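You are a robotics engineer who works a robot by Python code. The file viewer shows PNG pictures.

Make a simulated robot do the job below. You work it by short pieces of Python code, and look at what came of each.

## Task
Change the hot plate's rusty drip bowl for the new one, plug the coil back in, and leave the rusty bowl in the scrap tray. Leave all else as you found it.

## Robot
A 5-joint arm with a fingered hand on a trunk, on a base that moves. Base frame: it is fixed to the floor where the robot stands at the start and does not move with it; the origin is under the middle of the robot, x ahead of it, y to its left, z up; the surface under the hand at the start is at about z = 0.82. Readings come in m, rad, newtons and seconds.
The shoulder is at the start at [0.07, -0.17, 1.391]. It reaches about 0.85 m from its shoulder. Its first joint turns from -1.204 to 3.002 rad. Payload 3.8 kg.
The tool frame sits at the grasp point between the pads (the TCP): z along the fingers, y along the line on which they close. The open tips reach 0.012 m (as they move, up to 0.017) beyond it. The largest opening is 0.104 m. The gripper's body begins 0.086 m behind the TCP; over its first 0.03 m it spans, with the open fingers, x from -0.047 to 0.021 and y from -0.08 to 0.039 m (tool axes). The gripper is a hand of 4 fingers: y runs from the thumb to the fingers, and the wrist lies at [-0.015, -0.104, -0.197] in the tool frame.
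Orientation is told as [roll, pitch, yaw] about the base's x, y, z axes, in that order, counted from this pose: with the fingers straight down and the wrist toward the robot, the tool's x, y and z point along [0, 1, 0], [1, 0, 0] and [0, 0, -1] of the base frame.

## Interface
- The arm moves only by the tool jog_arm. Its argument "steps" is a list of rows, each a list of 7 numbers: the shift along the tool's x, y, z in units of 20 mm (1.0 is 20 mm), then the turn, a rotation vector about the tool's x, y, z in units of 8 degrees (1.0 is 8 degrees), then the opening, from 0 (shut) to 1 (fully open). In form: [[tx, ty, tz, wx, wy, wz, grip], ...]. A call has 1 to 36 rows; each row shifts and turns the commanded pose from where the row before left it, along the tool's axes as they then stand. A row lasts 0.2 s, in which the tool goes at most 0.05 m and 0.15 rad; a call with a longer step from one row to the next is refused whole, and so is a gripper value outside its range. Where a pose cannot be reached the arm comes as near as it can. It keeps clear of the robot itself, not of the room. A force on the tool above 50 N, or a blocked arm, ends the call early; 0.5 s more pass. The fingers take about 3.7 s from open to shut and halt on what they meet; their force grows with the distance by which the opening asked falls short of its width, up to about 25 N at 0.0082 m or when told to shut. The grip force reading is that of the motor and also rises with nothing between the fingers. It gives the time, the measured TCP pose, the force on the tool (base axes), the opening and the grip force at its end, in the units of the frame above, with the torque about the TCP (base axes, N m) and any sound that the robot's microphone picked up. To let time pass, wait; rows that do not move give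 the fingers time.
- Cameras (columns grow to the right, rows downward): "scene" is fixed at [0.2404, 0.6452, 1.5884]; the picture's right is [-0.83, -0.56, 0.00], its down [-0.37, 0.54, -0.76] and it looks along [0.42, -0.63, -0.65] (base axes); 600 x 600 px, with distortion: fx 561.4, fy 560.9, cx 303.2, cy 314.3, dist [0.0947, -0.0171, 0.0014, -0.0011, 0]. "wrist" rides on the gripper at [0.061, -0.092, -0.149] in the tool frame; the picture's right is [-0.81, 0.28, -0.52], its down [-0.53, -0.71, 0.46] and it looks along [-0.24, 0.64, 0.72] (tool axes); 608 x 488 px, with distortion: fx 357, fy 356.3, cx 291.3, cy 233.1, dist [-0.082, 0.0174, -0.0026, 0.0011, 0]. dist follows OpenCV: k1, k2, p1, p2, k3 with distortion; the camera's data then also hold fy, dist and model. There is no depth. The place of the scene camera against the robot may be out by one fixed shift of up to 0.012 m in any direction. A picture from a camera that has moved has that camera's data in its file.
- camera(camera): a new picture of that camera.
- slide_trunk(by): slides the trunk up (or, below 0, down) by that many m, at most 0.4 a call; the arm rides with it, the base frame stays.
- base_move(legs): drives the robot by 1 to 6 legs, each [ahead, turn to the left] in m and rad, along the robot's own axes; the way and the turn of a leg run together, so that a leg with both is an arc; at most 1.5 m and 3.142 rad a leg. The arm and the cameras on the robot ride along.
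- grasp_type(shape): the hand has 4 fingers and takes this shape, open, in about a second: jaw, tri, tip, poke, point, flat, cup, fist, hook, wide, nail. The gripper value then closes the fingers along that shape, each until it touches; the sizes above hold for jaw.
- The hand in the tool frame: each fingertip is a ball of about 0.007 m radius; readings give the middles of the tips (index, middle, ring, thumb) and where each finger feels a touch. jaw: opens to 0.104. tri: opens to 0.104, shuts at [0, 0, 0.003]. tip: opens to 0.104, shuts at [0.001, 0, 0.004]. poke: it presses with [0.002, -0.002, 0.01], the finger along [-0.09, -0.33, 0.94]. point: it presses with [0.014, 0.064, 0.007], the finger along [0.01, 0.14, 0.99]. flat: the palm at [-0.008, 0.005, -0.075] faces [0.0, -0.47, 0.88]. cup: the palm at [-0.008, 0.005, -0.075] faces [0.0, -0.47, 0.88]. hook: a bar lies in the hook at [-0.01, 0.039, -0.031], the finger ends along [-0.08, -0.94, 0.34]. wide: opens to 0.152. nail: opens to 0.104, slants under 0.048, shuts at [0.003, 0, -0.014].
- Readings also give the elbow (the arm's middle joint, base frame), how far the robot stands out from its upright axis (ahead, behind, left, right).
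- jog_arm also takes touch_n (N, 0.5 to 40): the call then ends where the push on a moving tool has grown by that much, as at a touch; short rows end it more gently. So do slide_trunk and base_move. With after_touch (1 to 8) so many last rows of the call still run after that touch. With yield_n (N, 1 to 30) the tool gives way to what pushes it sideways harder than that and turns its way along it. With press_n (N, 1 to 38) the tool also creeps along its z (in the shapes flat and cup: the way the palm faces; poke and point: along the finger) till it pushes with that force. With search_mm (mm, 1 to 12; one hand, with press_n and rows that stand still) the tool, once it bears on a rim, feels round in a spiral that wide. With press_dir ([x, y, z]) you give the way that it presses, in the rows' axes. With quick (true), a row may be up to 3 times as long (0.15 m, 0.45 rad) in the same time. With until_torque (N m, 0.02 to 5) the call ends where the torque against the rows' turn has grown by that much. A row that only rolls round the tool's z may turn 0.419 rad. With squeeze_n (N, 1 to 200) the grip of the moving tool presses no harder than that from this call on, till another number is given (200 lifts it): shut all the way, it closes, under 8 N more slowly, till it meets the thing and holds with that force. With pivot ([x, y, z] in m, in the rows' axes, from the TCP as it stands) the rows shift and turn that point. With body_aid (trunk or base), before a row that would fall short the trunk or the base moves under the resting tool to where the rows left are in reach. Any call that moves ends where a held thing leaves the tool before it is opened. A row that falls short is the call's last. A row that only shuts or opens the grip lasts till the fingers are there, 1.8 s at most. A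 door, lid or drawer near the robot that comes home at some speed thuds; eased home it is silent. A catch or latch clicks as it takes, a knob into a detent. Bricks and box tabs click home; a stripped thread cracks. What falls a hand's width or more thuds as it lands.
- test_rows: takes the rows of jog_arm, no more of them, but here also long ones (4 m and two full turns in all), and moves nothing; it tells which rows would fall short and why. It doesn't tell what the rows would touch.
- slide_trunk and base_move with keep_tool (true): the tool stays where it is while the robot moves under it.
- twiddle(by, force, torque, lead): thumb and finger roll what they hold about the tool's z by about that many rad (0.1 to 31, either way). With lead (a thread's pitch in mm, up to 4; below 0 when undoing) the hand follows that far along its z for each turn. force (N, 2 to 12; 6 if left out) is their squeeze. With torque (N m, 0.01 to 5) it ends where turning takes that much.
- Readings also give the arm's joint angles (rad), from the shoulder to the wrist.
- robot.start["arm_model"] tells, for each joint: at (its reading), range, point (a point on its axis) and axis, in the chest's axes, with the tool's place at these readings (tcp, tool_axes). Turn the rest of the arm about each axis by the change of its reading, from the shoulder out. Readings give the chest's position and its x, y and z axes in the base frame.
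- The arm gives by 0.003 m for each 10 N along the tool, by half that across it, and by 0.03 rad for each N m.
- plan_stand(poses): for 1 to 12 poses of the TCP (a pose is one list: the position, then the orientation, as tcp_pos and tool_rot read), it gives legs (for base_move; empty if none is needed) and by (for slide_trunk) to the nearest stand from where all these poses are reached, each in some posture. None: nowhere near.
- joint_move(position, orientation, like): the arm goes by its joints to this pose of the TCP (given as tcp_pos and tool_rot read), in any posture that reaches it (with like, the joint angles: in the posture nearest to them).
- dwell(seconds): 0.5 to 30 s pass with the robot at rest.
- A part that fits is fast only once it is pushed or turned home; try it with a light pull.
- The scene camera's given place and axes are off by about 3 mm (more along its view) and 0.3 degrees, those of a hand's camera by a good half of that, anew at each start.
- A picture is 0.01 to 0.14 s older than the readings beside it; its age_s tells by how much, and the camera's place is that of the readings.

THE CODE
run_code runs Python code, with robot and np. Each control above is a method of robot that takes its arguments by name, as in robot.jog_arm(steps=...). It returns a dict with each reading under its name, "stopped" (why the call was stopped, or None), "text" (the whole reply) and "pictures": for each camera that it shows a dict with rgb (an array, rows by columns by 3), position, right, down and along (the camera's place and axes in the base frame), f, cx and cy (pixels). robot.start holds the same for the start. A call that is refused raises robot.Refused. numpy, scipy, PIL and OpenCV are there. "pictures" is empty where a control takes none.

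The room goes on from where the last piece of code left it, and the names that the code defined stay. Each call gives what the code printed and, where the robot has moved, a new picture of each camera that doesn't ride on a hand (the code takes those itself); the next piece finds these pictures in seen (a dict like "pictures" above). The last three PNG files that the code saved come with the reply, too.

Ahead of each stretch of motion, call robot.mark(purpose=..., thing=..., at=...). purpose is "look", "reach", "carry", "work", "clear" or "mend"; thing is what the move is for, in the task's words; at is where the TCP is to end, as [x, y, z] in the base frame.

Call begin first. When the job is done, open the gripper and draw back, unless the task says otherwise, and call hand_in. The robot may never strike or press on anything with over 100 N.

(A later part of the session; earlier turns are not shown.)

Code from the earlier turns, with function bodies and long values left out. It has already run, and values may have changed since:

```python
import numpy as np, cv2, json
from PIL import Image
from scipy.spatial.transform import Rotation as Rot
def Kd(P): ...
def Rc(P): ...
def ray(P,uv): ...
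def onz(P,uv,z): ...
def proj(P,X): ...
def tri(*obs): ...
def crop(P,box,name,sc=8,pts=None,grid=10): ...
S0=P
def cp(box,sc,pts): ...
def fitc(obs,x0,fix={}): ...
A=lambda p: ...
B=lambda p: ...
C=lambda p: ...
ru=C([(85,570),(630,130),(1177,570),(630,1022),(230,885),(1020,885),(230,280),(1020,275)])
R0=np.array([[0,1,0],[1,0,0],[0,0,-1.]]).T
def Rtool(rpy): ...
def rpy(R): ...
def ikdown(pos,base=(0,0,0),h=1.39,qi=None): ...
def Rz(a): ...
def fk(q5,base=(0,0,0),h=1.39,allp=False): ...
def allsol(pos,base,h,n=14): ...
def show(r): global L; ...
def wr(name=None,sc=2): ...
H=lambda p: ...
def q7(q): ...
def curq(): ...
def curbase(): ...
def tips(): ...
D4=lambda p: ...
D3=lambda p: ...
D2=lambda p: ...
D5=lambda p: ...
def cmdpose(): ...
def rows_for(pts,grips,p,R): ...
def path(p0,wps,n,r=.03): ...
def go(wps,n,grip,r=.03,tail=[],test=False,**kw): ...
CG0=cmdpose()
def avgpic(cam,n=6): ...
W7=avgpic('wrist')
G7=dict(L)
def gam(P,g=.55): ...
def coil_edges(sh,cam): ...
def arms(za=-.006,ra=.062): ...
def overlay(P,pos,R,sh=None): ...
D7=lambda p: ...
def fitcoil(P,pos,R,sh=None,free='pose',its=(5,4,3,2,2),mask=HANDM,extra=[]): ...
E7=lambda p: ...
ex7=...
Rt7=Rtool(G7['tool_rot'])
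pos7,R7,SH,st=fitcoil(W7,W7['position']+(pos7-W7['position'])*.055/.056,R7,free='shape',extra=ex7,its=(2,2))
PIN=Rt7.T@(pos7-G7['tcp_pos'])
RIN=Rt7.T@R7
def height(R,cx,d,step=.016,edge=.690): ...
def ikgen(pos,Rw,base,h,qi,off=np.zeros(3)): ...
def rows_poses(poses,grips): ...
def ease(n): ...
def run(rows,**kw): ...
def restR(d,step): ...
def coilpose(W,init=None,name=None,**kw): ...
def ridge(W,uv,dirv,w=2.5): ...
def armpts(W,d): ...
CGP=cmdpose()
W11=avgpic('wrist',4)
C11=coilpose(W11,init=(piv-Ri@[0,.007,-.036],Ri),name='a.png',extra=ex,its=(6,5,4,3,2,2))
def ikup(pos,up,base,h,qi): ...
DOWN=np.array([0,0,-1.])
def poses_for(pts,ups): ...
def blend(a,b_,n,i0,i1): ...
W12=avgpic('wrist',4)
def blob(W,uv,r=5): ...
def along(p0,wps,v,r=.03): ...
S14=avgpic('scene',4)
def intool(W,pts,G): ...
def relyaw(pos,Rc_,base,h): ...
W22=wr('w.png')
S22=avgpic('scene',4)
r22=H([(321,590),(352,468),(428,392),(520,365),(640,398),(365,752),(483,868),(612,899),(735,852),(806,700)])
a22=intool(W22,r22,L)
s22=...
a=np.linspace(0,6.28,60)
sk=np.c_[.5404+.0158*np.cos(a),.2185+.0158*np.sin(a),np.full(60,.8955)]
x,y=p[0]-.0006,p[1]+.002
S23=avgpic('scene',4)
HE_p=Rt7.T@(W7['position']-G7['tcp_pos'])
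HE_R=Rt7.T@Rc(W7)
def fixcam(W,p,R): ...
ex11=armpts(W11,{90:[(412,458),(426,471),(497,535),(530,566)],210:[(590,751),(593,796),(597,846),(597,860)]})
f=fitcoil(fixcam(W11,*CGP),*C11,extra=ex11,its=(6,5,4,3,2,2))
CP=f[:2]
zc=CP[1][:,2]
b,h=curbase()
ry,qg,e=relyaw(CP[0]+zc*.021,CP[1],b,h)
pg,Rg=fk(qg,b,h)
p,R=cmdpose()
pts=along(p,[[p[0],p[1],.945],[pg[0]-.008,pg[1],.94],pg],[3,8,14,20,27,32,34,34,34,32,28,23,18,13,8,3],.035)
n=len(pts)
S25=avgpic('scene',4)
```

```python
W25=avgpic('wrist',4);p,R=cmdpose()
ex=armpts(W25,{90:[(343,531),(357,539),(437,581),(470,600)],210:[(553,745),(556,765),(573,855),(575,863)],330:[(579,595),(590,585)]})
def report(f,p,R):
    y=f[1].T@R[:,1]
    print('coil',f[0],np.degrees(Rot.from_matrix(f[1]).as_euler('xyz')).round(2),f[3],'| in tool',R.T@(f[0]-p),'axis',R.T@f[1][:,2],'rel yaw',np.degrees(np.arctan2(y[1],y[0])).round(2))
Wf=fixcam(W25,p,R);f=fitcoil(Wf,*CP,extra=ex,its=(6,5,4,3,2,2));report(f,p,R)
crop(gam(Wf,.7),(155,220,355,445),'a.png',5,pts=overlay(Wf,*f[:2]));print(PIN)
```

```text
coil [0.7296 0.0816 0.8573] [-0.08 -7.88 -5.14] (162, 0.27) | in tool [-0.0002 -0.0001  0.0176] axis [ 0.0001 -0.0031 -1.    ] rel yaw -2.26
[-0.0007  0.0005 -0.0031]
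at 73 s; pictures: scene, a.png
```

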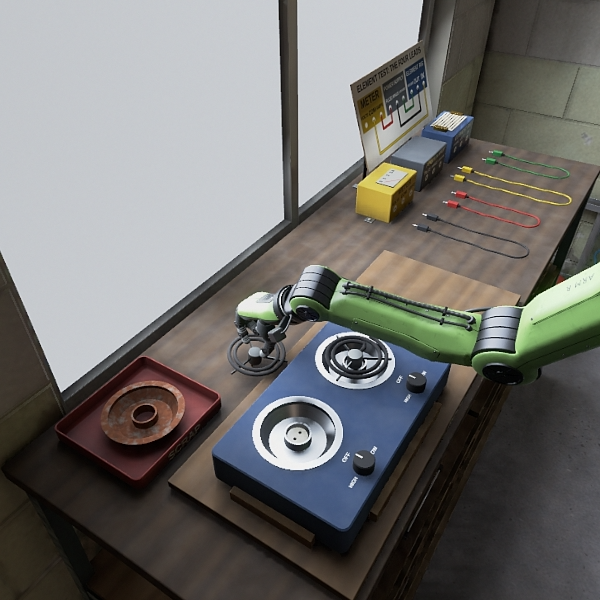

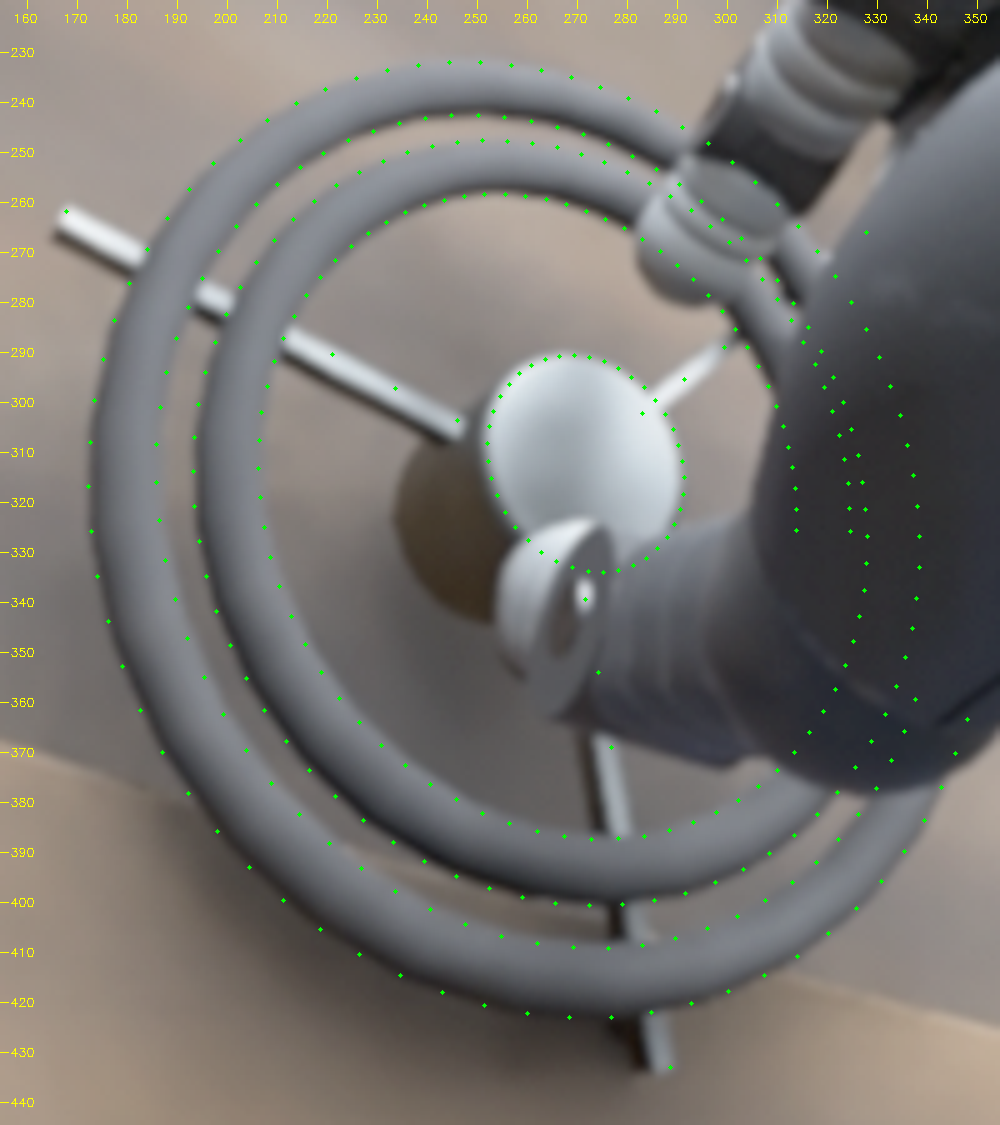

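```python
CP=f[:2];p,R=cmdpose();up=R.T@[0,0,1.]
tg=CP[0]-R@np.array([-.0005,.0013,-.003])
pts=along(p,[tg-R[:,2]*.012,tg],[3,4,4,4,3,2,1],.004);n=len(pts)
r=run(rows_poses(poses_for(pts,[up]*n),[.030/.104]*n));assert r and not r['stopped']
W26=avgpic('wrist',3);p,R=cmdpose();Wf=fixcam(W26,p,R)
def autoarms(W,pos,Rc_,rs={90:(.02,.026,.032,.057,.06),210:(.058,.0605)},w=4):
    out=[]
    for ang,L_ in rs.items():
        a=np.radians(ang);u=proj(W,np.array([[q*np.cos(a),q*np.sin(a),SH[2]-.0028] for q in L_])@Rc_.T+pos)
        out+=[(ang,ridge(W,x,u[-1]-u[0],w)) for x in u]
    return out
f=fitcoil(Wf,*CP,extra=autoarms(Wf,*CP));report(f,p,R)
crop(gam(Wf,.7),(165,205,385,445),'a.png',5,pts=overlay(Wf,*f[:2]))
it=R.T@(f[0]-p)
if abs(it[0]+.0005)<.0013 and abs(it[1]-.001)<.002 and abs(it[2]+.003)<.002:
    show(robot.jog_arm(steps=[[0,0,0,0,0,0,0]]*2,squeeze_n=20))
W27=wr('w.png')
```

```text
scale 0.99
clock: 74.9
tcp_pos: [0.7286, 0.0818, 0.8529]
tool_rot: [0.005, -0.132, -0.115]
wrist_force: [0.4, -1.7, -0.1]
torque: [0.04, 0.01, -0.01]
grip_width: 0.0321
gripper_force: 0.1
shape: tip
fingertips: [[0.0006, 0.0224, 0.0034], [-0.0088, -0.0047, -0.0476], [-0.0254, -0.0067, -0.0548], [0.0002, -0.0239, 0.0033]]
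joint angles: [0.361, 0.328, 0.0, 1.258, 0.0, -0.911, 0.452]
elbow: [0.318, 0.024, 1.0472]
joints allow a turn about the tool's z of: [0.0, 0.0]
trunk travel left (down, up): [-0.787, 0.153]
robot x, y, heading: [0.0237, 0.2184, 0.336]
stands out: [0.661, 0.272, 0.309, 0.409]
chest position: [0.0276, 0.2164, 1.3347]
chest axes: [[0.9435, 0.3313, -0.0001], [-0.3313, 0.9435, 0.0002], [0.0001, -0.0002, 1.0]]
coil [0.7294 0.0814 0.8584] [-0.52 -7.97 -5.4 ] (137, 0.38) | in tool [-0.0007  0.0015 -0.0043] axis [ 0.0103 -0.0055 -0.9999] rel yaw -1.17
clock: 76.4
tcp_pos: [0.7287, 0.0817, 0.8534]
tool_rot: [0.005, -0.132, -0.115]
wrist_force: [0.6, 0.1, 1.0]
mean force: [0.15, -0.07, 0.19]
torque: [-0.02, 0.02, 0.0]
grip_width: 0.0224
gripper_force: 11.4
shape: tip
fingertips: [[0.0005, 0.0173, 0.0039], [-0.0097, -0.004, -0.0532], [-0.0247, -0.0071, -0.0619], [-0.0003, -0.0176, 0.002]]
touch: [[0.0005, 0.0129, 0.0047], -, -, [-0.0014, -0.0113, 0.0025]]
joint angles: [0.361, 0.328, 0.0, 1.26, 0.0, -0.911, 0.452]
elbow: [0.318, 0.024, 1.0472]
joints allow a turn about the tool's z of: [0.0, 0.0]
trunk travel left (down, up): [-0.787, 0.153]
robot x, y, heading: [0.0237, 0.2184, 0.336]
stands out: [0.658, 0.272, 0.309, 0.409]
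chest position: [0.0276, 0.2163, 1.3347]
chest axes: [[0.9435, 0.3313, 0.0], [-0.3313, 0.9435, 0.0002], [0.0001, -0.0002, 1.0]]
at 76 s; pictures: scene, a.png, w.png
```

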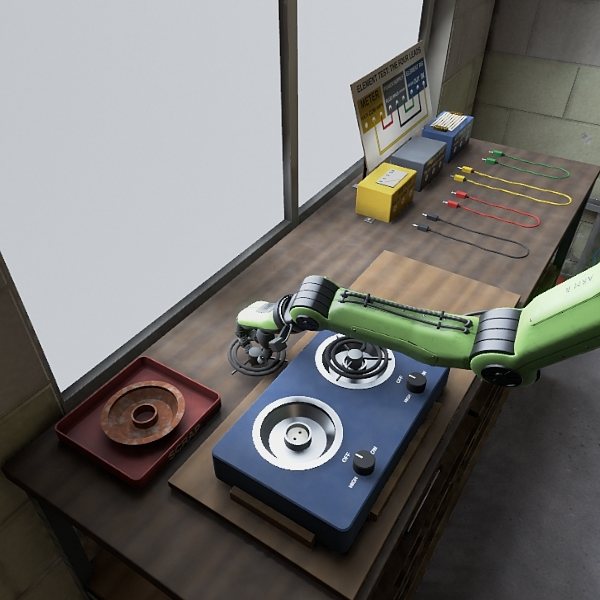

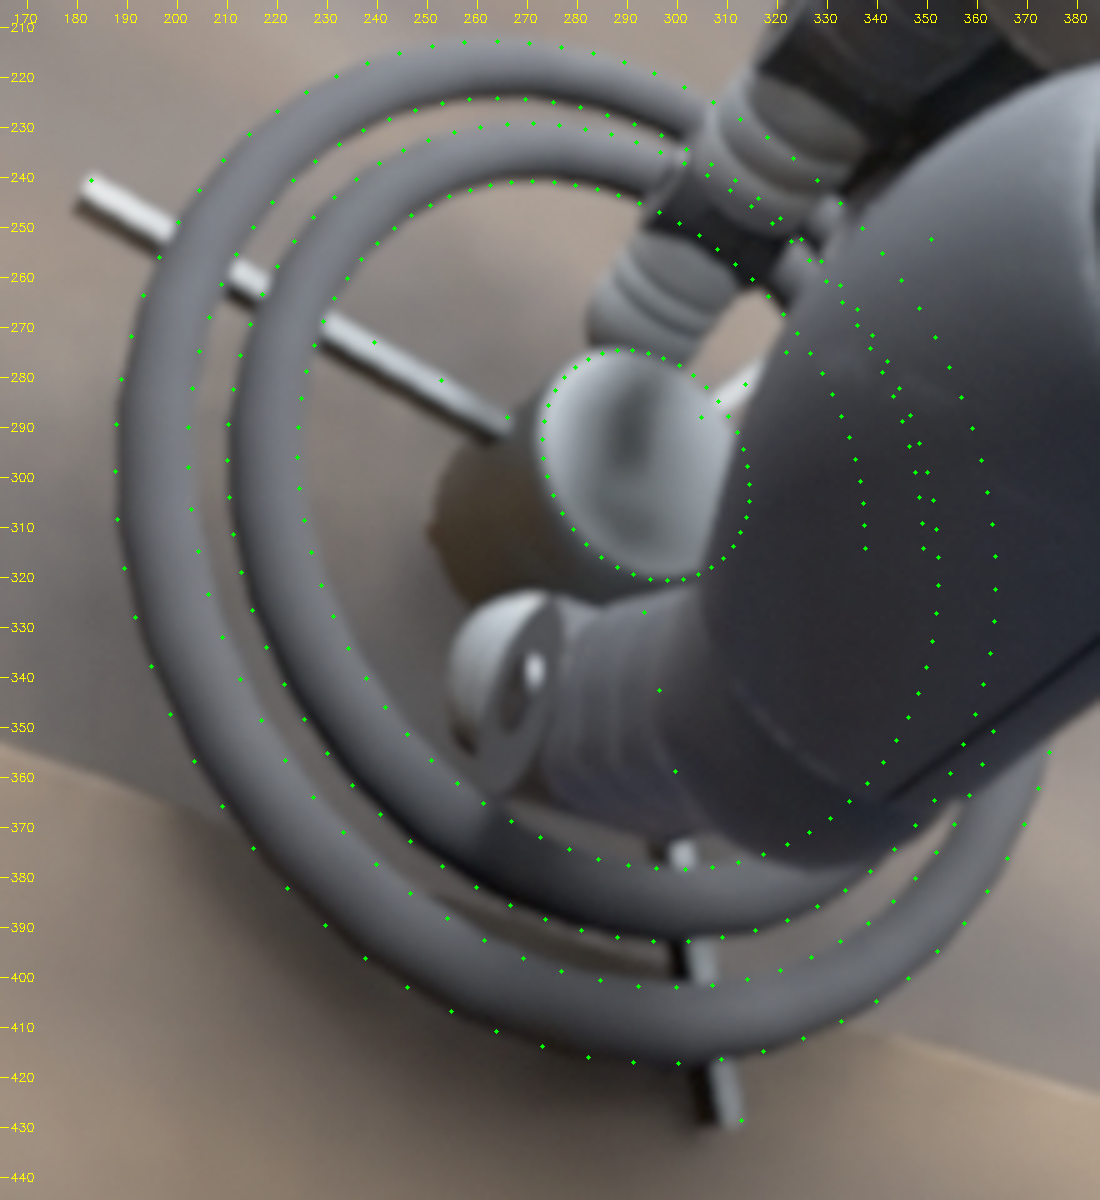

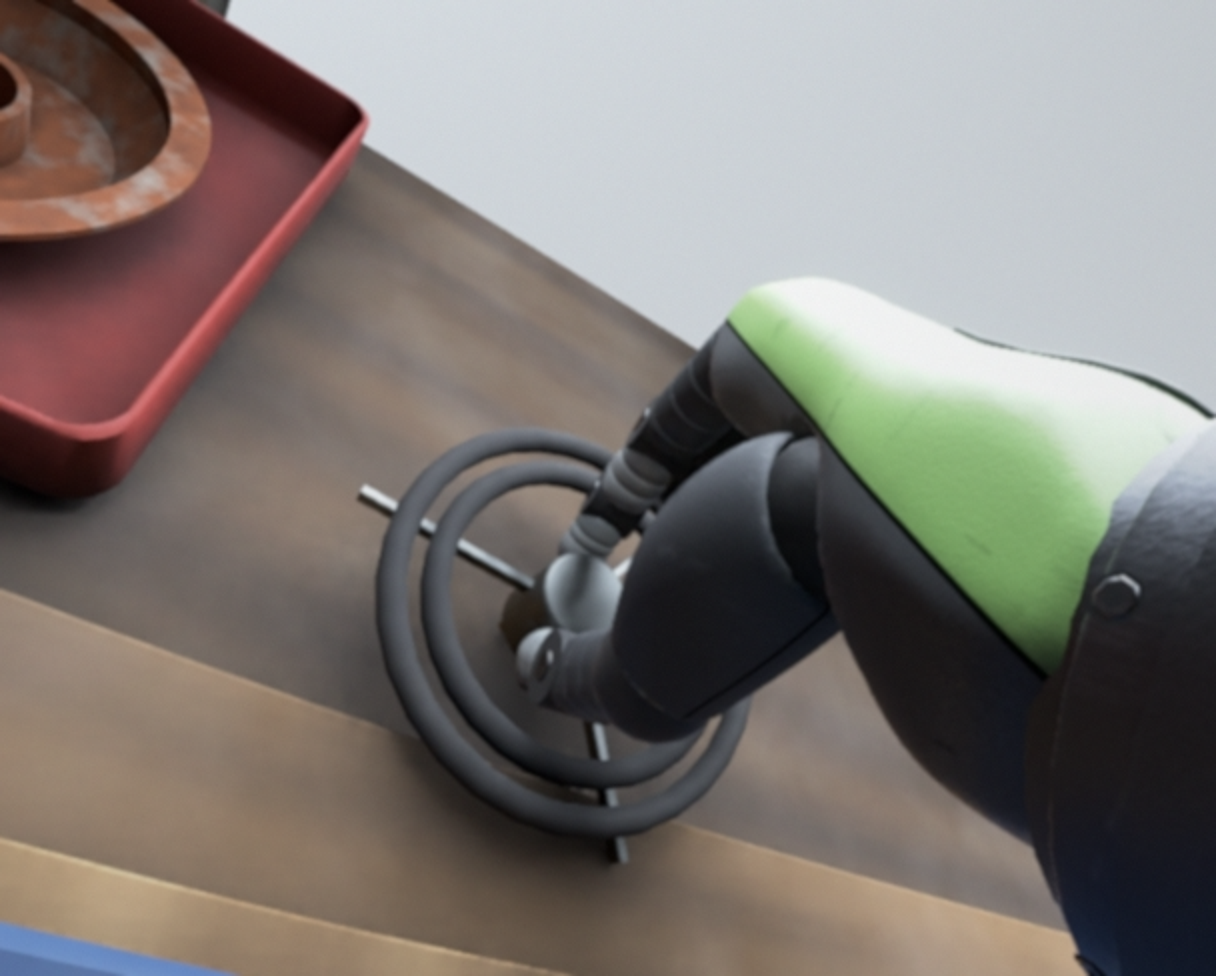

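```python
b,h=curbase();bc=np.array([b[0],b[1],0]);dturn=np.radians(38.3)-b[2]
pre=bc+Rz(-dturn)@(np.array([.5405,.2185,0])-bc)+[0,0,.97];print(pre)
p,R=cmdpose();up=R.T@[0,0,1.]
pts=along(p,[[p[0],p[1],.97],pre],[2,5,10,16,22,27,30,32,32,32,30,27,22,16,10,4],.04);n=len(pts)
robot.mark(purpose='carry',thing='coil',at=[.5405,.2185,.915])
r=run(rows_poses(poses_for(pts,blend(up,DOWN,n,2,10)),[0]*n))
W28=avgpic('wrist',4);Image.fromarray(W28['rgb']).resize((1216,976),Image.BICUBIC).save('w.png')
crop(gam(W28,.7),(165,205,385,445),'a.png',5)
```

```text
[0.5134 0.0518 0.97  ]
scale 1.0
clock: 80.0
tcp_pos: [0.5132, 0.0498, 0.971]
tool_rot: [0.0, -0.006, -0.445]
wrist_force: [-0.4, 0.1, -0.6]
torque: [0.0, -0.02, 0.01]
grip_width: 0.0202
gripper_force: 20.0
shape: tip
fingertips: [[0.0005, 0.0173, 0.0039], [-0.0085, -0.0032, -0.0579], [-0.0249, -0.0039, -0.0658], [-0.0004, -0.0158, 0.0016]]
touch: [[0.0002, 0.0122, 0.0041], -, -, [0.0002, -0.0113, 0.0035]]
joint angles: [-0.07, 0.513, 0.0, 2.306, 0.0, -1.801, 0.934]
elbow: [0.2146, -0.0723, 1.0359]
joints allow a turn about the tool's z of: [0.0, 0.0]
trunk travel left (down, up): [-0.787, 0.153]
robot x, y, heading: [0.0237, 0.2184, 0.336]
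stands out: [0.446, 0.272, 0.309, 0.408]
chest position: [0.0277, 0.2163, 1.3347]
chest axes: [[0.9435, 0.3313, -0.0001], [-0.3313, 0.9435, 0.0003], [0.0002, -0.0002, 1.0]]
at 80 s; pictures: scene, w.png, a.png
```

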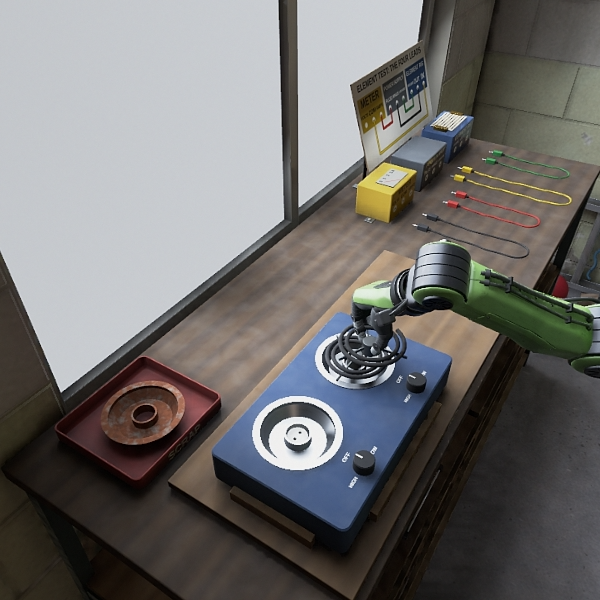

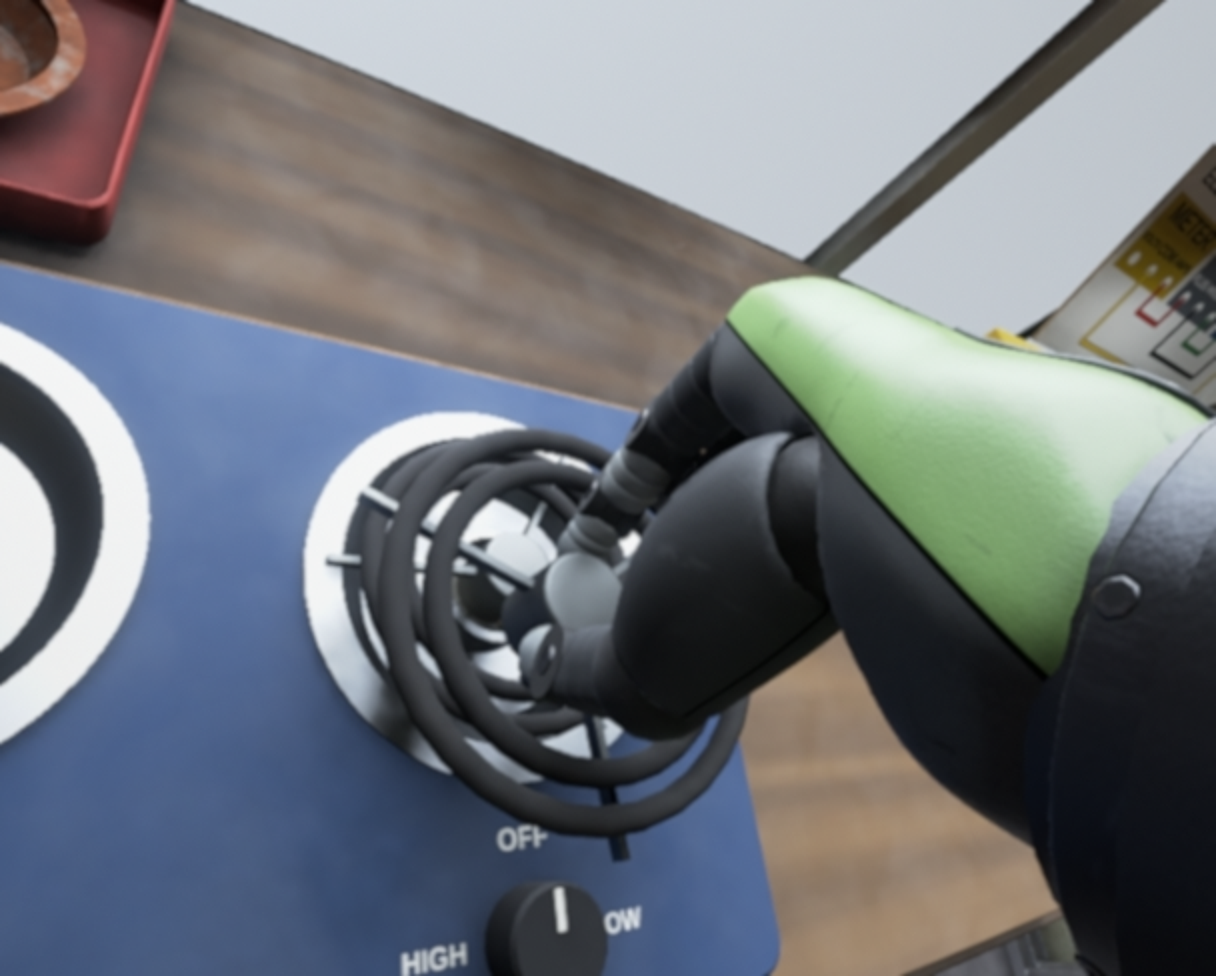

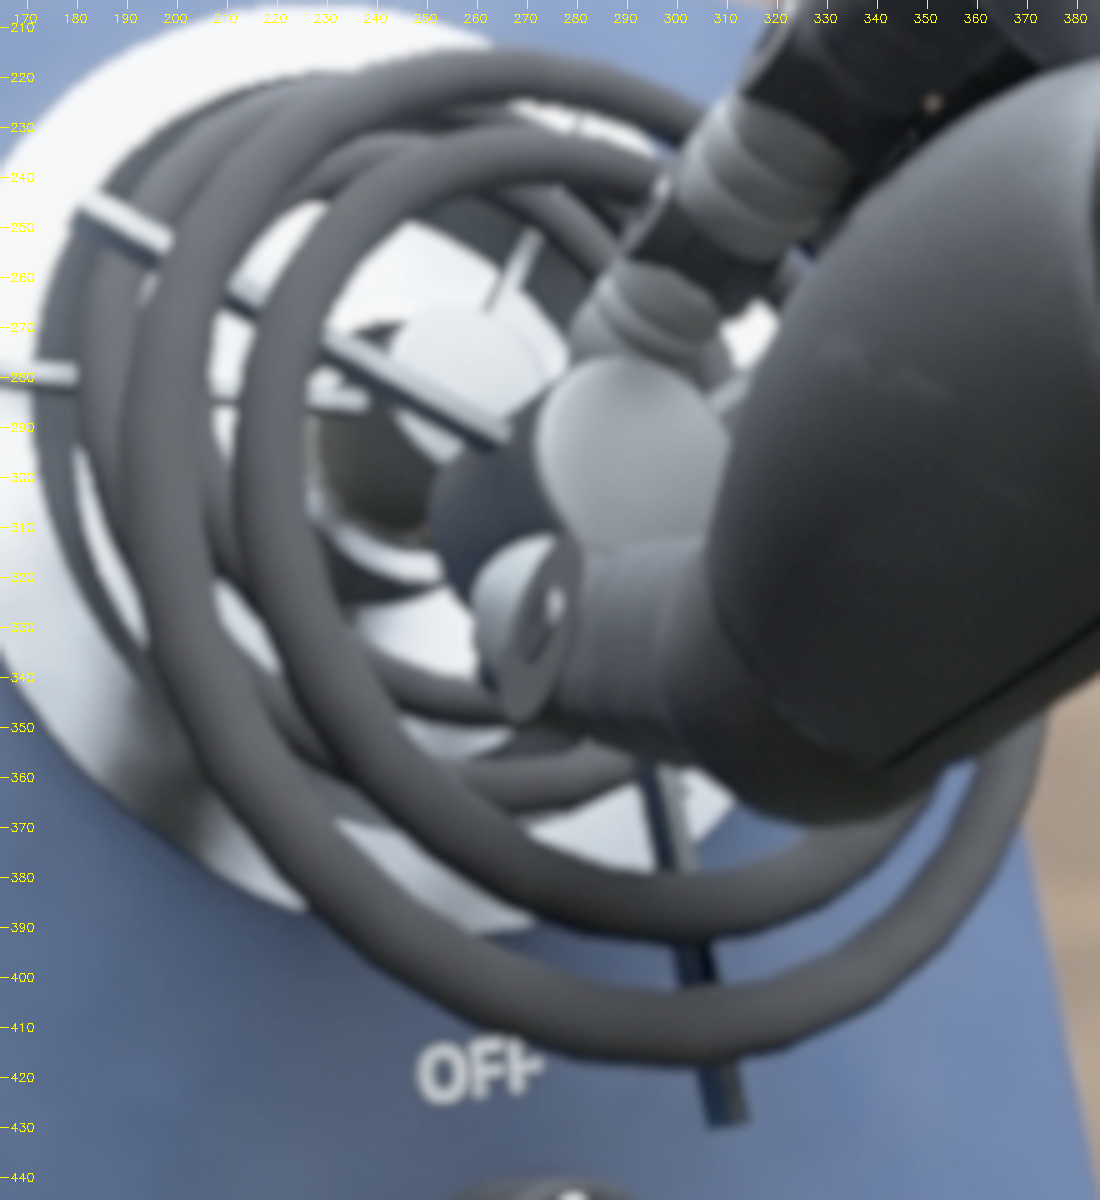

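```python
p,R=cmdpose();Wf=fixcam(W28,p,R)
F=lambda q:cp((165,205),5,q)
ex=[(90,u) for u in F([(92,203),(160,238),(345,343),(495,423)])]+[(210,u) for u in F([(733,1090),(738,1118),(678,830)])]
Ri=R@R0.T@Rz(np.radians(2));f=fitcoil(Wf,p+R@[-.001,.0005,-.004],Ri,extra=ex,its=(3,3,2,2));report(f,p,R)
PIN2=R.T@(f[0]-p);RIN2=R.T@f[1]
# reference: the seated coil, in the same measure
f6=fitcoil(fixcam(W7,*CG0),CG0[0]+CG0[1]@PIN,CG0[1]@RIN,extra=ex7,its=(3,2,2));report(f6,*CG0)
PS=f6[0];RS=Rz(Rot.from_matrix(f6[1]).as_euler('xyz')[2])
b,h=curbase();best=None
for hd in np.arange(35,42,.25):
    q,e,psi=ikgen(PS+[0,0,.012],RS@RIN2.T,(b[0],b[1],np.radians(hd)),h,curq(),PIN2)
    if best is None or abs(psi)<best[0]: best=(abs(psi),hd)
    if hd%1==0: print(hd,round(np.degrees(psi),2))
print(best)
assert 36<best[1]<41
show(robot.base_move(legs=[[0,float(np.radians(best[1])-b[2])]]))
W29=avgpic('wrist',4);Image.fromarray(W29['rgb']).resize((1216,976),Image.BICUBIC).save('w.png')
crop(gam(W29,.7),(165,205,385,445),'a.png',5);S29=avgpic('scene',4);crop(gam(S29,.7),(235,355,360,480),'b.png',10)
```

```text
coil [0.5142 0.0498 0.9727] [  0.04   0.   -23.78] (158, 0.4) | in tool [-0.0013  0.0016 -0.003 ] axis [-0.0005 -0.     -1.    ] rel yaw -1.97
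coil [0.5408 0.218  0.9177] [-0.33 -0.03  1.16] (189, 0.22) | in tool [-0.0008  0.0005 -0.0031] axis [ 0.0058  0.0004 -1.    ] rel yaw 8.03
35.0 3.62
36.0 2.51
37.0 1.33
38.0 0.08
39.0 -1.25
40.0 -2.67
41.0 -4.21
(np.float64(0.001404560431481788), np.float64(38.0))
clock: 81.6
tcp_pos: [0.5407, 0.2107, 0.9709]
tool_rot: [0.0, -0.001, -0.132]
wrist_force: [-0.3, -0.5, -2.4]
torque: [0.02, 0.04, -0.01]
grip_width: 0.0203
gripper_force: 20.2
shape: tip
fingertips: [[0.0005, 0.0173, 0.0039], [-0.0085, -0.0032, -0.0579], [-0.0249, -0.0039, -0.0658], [0.0012, -0.0157, 0.0023]]
touch: [[0.0008, 0.0128, 0.0035], -, -, [-0.0004, -0.0124, 0.003]]
joint angles: [-0.066, 0.511, 0.0, 2.304, 0.0, -1.808, 0.939]
elbow: [0.2958, 0.0005, 1.0367]
trunk travel left (down, up): [-0.787, 0.153]
robot x, y, heading: [0.0286, 0.2171, 0.661]
stands out: [0.446, 0.272, 0.309, 0.408]
chest position: [0.0265, 0.2145, 1.3341]
chest axes: [[0.7914, 0.6113, 0.0002], [-0.6113, 0.7914, 0.0006], [0.0002, -0.0006, 1.0]]
at 82 s; pictures: scene, w.png, a.png, b.png
```

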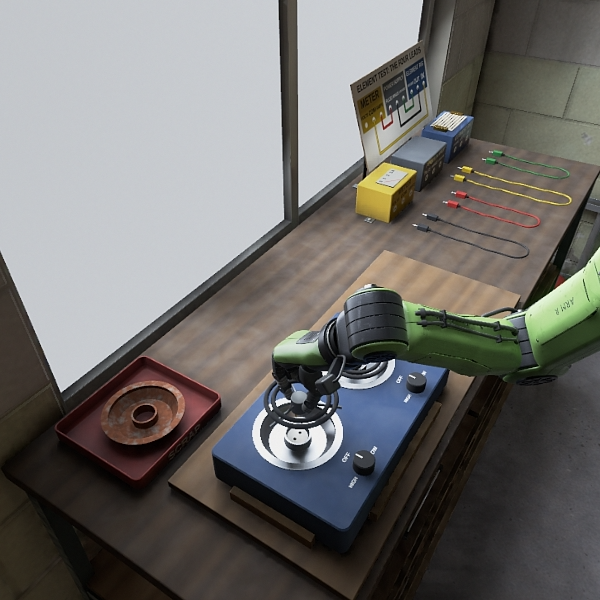

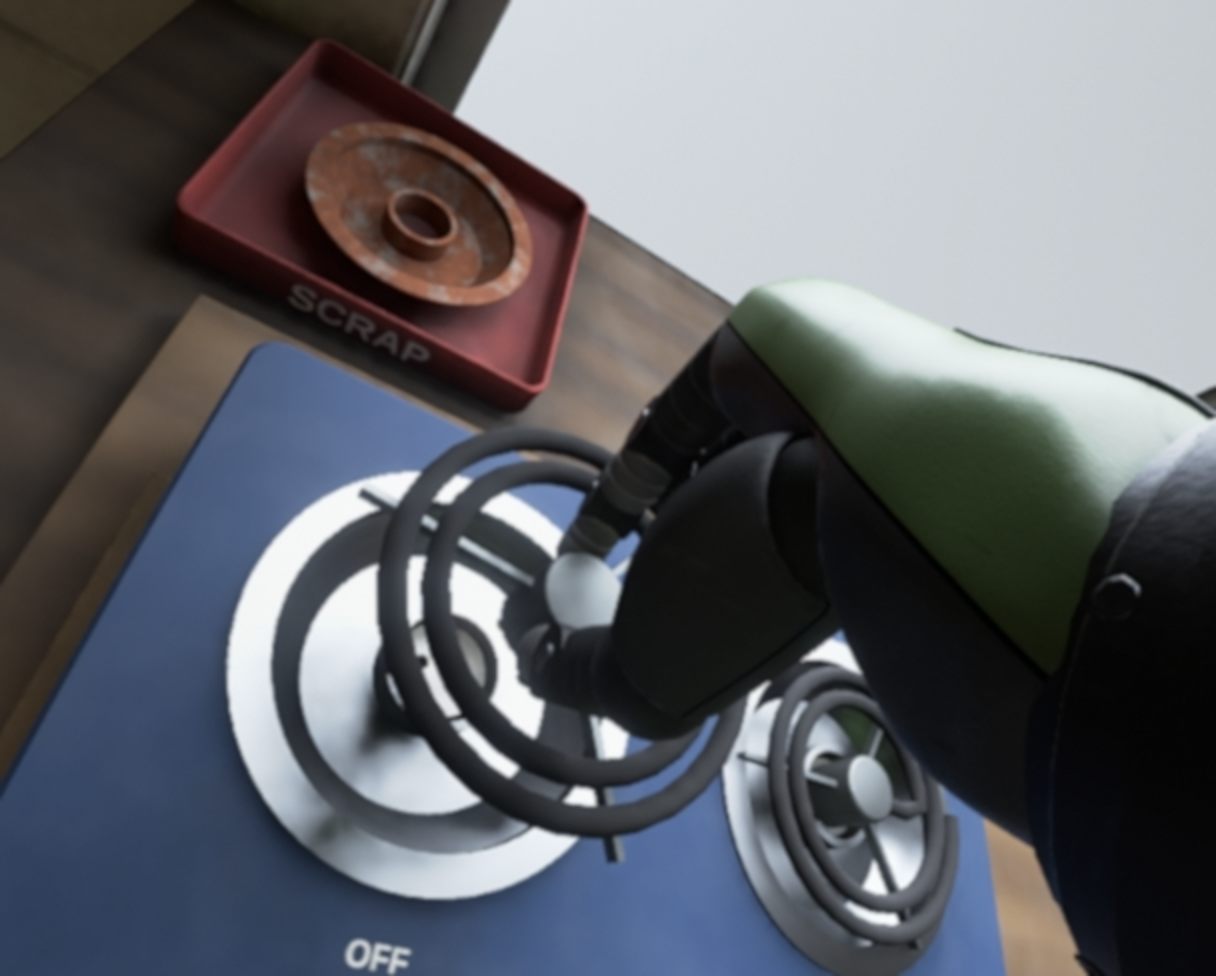

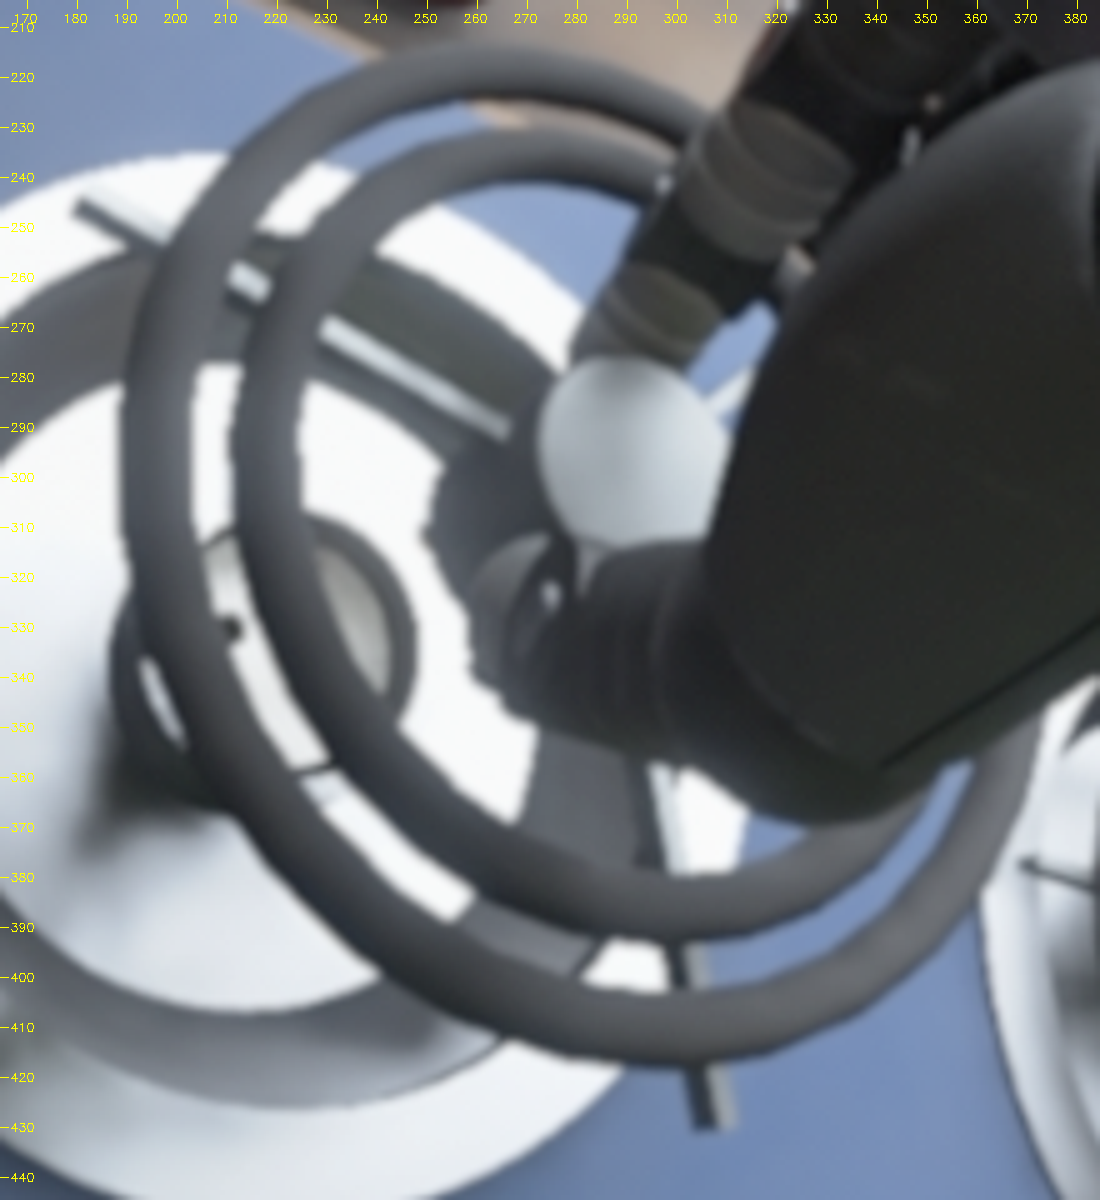

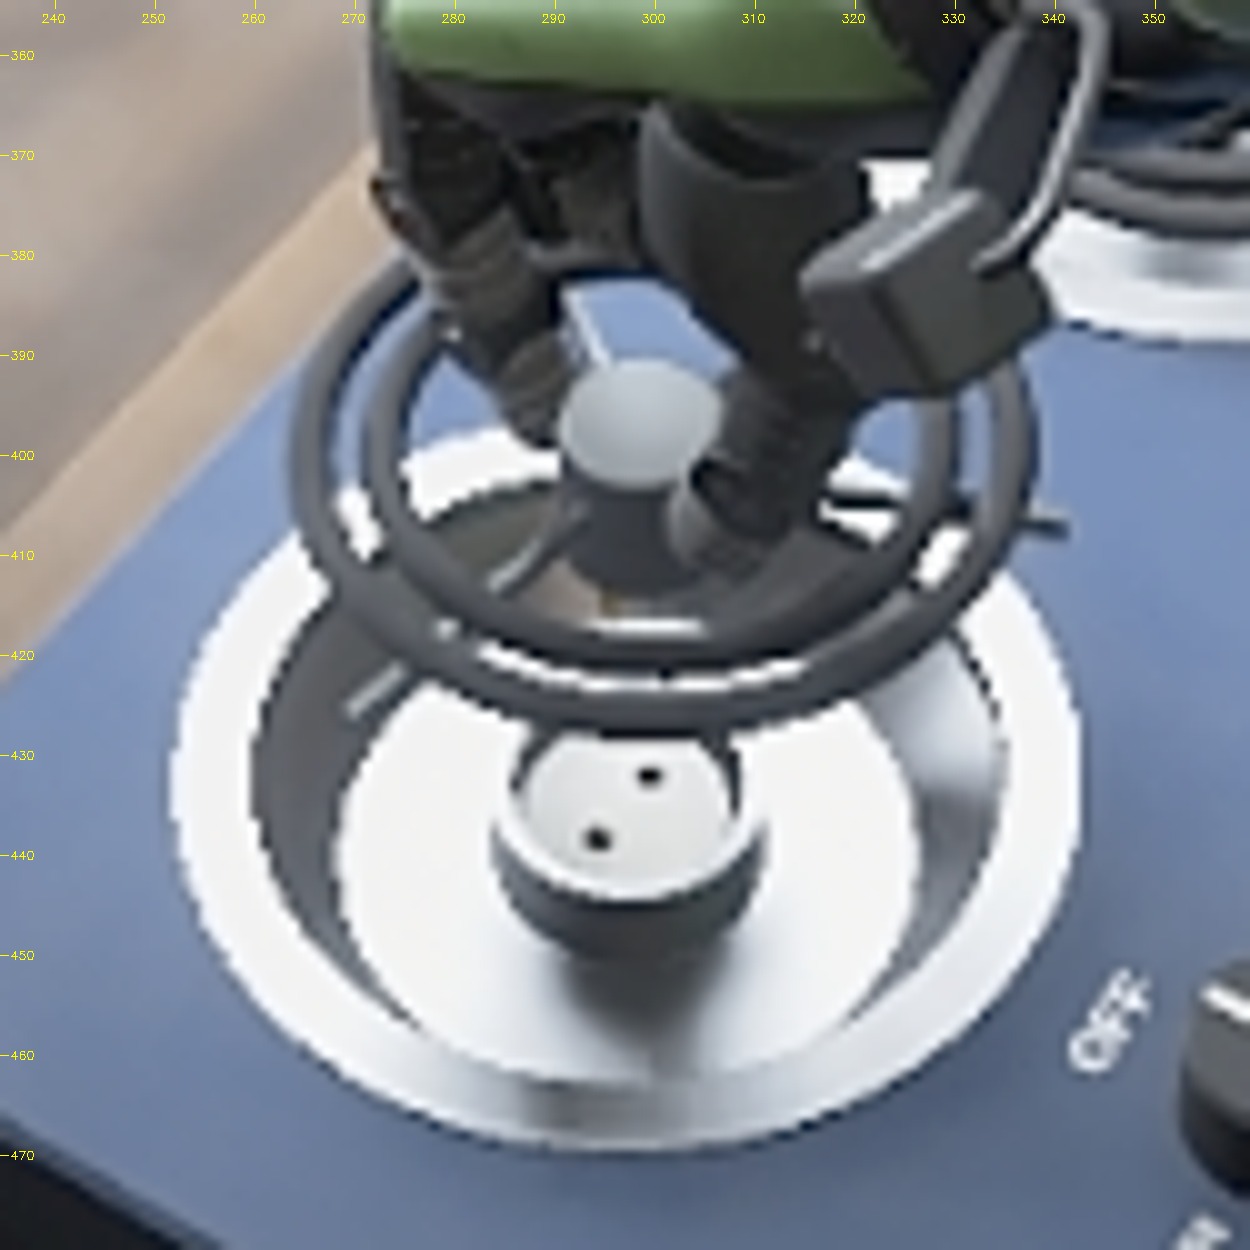

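```python
p,R=cmdpose();Wf=fixcam(W29,p,R)
ex=[(90,u) for u in F([(95,199),(160,233),(345,335),(495,420)])]+[(210,u) for u in F([(722,1090),(728,1122),(700,965),(671,820)])]
f=fitcoil(Wf,p+R@PIN2,R@RIN2,extra=ex,its=(3,3,2,2));report(f,p,R)
PIN2=R.T@(f[0]-p);RIN2=R.T@f[1]
print('hole',onz(Wf,F([(232,630)])[0],.8948),'first',onz(fixcam(W7,CG0[0]+[0,0,.0677],CG0[1]),D7([(245,886)])[0],.8948))
b,h=curbase();q,e,psi=ikgen(PS+[0,0,.0165],RS@RIN2.T,b,h,curq(),PIN2);pg,Rg=fk(q,b,h);print(pg,np.degrees(psi),np.degrees(rpy(Rg)))
pts=along(p,[[pg[0],pg[1],.947],pg],[3,6,8,8,6,4,2],.01);n=len(pts)
r=run(rows_poses(poses_for(pts,blend(DOWN,Rg.T@[0,0,1.],n,0,5)),[0]*n))
W30=avgpic('wrist',4);Image.fromarray(W30['rgb']).resize((1216,976),Image.BICUBIC).save('w.png')
crop(gam(W30,.7),(165,205,385,445),'a.png',5);S30=avgpic('scene',6);crop(gam(S30,.7),(245,385,350,480),'b.png',12)
```

```text
coil [0.5422 0.2105 0.9743] [ 0.78  0.05 -6.35] (190, 0.36) | in tool [-0.0009  0.0013 -0.0034] axis [-0.0154  0.0032 -0.9999] rel yaw -1.3
hole [0.5398 0.2259 0.8948] first [0.538  0.2261 0.8948]
[0.5395 0.2188 0.9308] 1.0234390808478027 [-0.8846 -0.1859  0.8847]
scale 1.11
clock: 83.4
tcp_pos: [0.5395, 0.2182, 0.9295]
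tool_rot: [-0.015, -0.002, 0.015]
wrist_force: [-0.5, 0.3, -1.6]
torque: [-0.01, -0.03, -0.04]
grip_width: 0.0203
gripper_force: 19.7
shape: tip
fingertips: [[0.0005, 0.0173, 0.0039], [-0.0085, -0.0032, -0.0579], [-0.0249, -0.0039, -0.0658], [0.0004, -0.017, 0.0023]]
touch: [[0.0007, 0.0134, 0.0035], -, -, [0.0007, -0.0119, 0.0028]]
joint angles: [-0.145, 0.476, 0.0, 2.22, 0.0, -1.593, 0.824]
elbow: [0.2682, -0.0054, 1.033]
joints allow a turn about the tool's z of: [0.0, 0.0]
trunk travel left (down, up): [-0.787, 0.153]
robot x, y, heading: [0.0286, 0.2171, 0.66]
stands out: [0.451, 0.272, 0.309, 0.396]
chest position: [0.0266, 0.215, 1.3341]
chest axes: [[0.7918, 0.6108, -0.0001], [-0.6108, 0.7918, 0.0003], [0.0003, -0.0002, 1.0]]
at 83 s; pictures: scene, w.png, a.png, b.png
```

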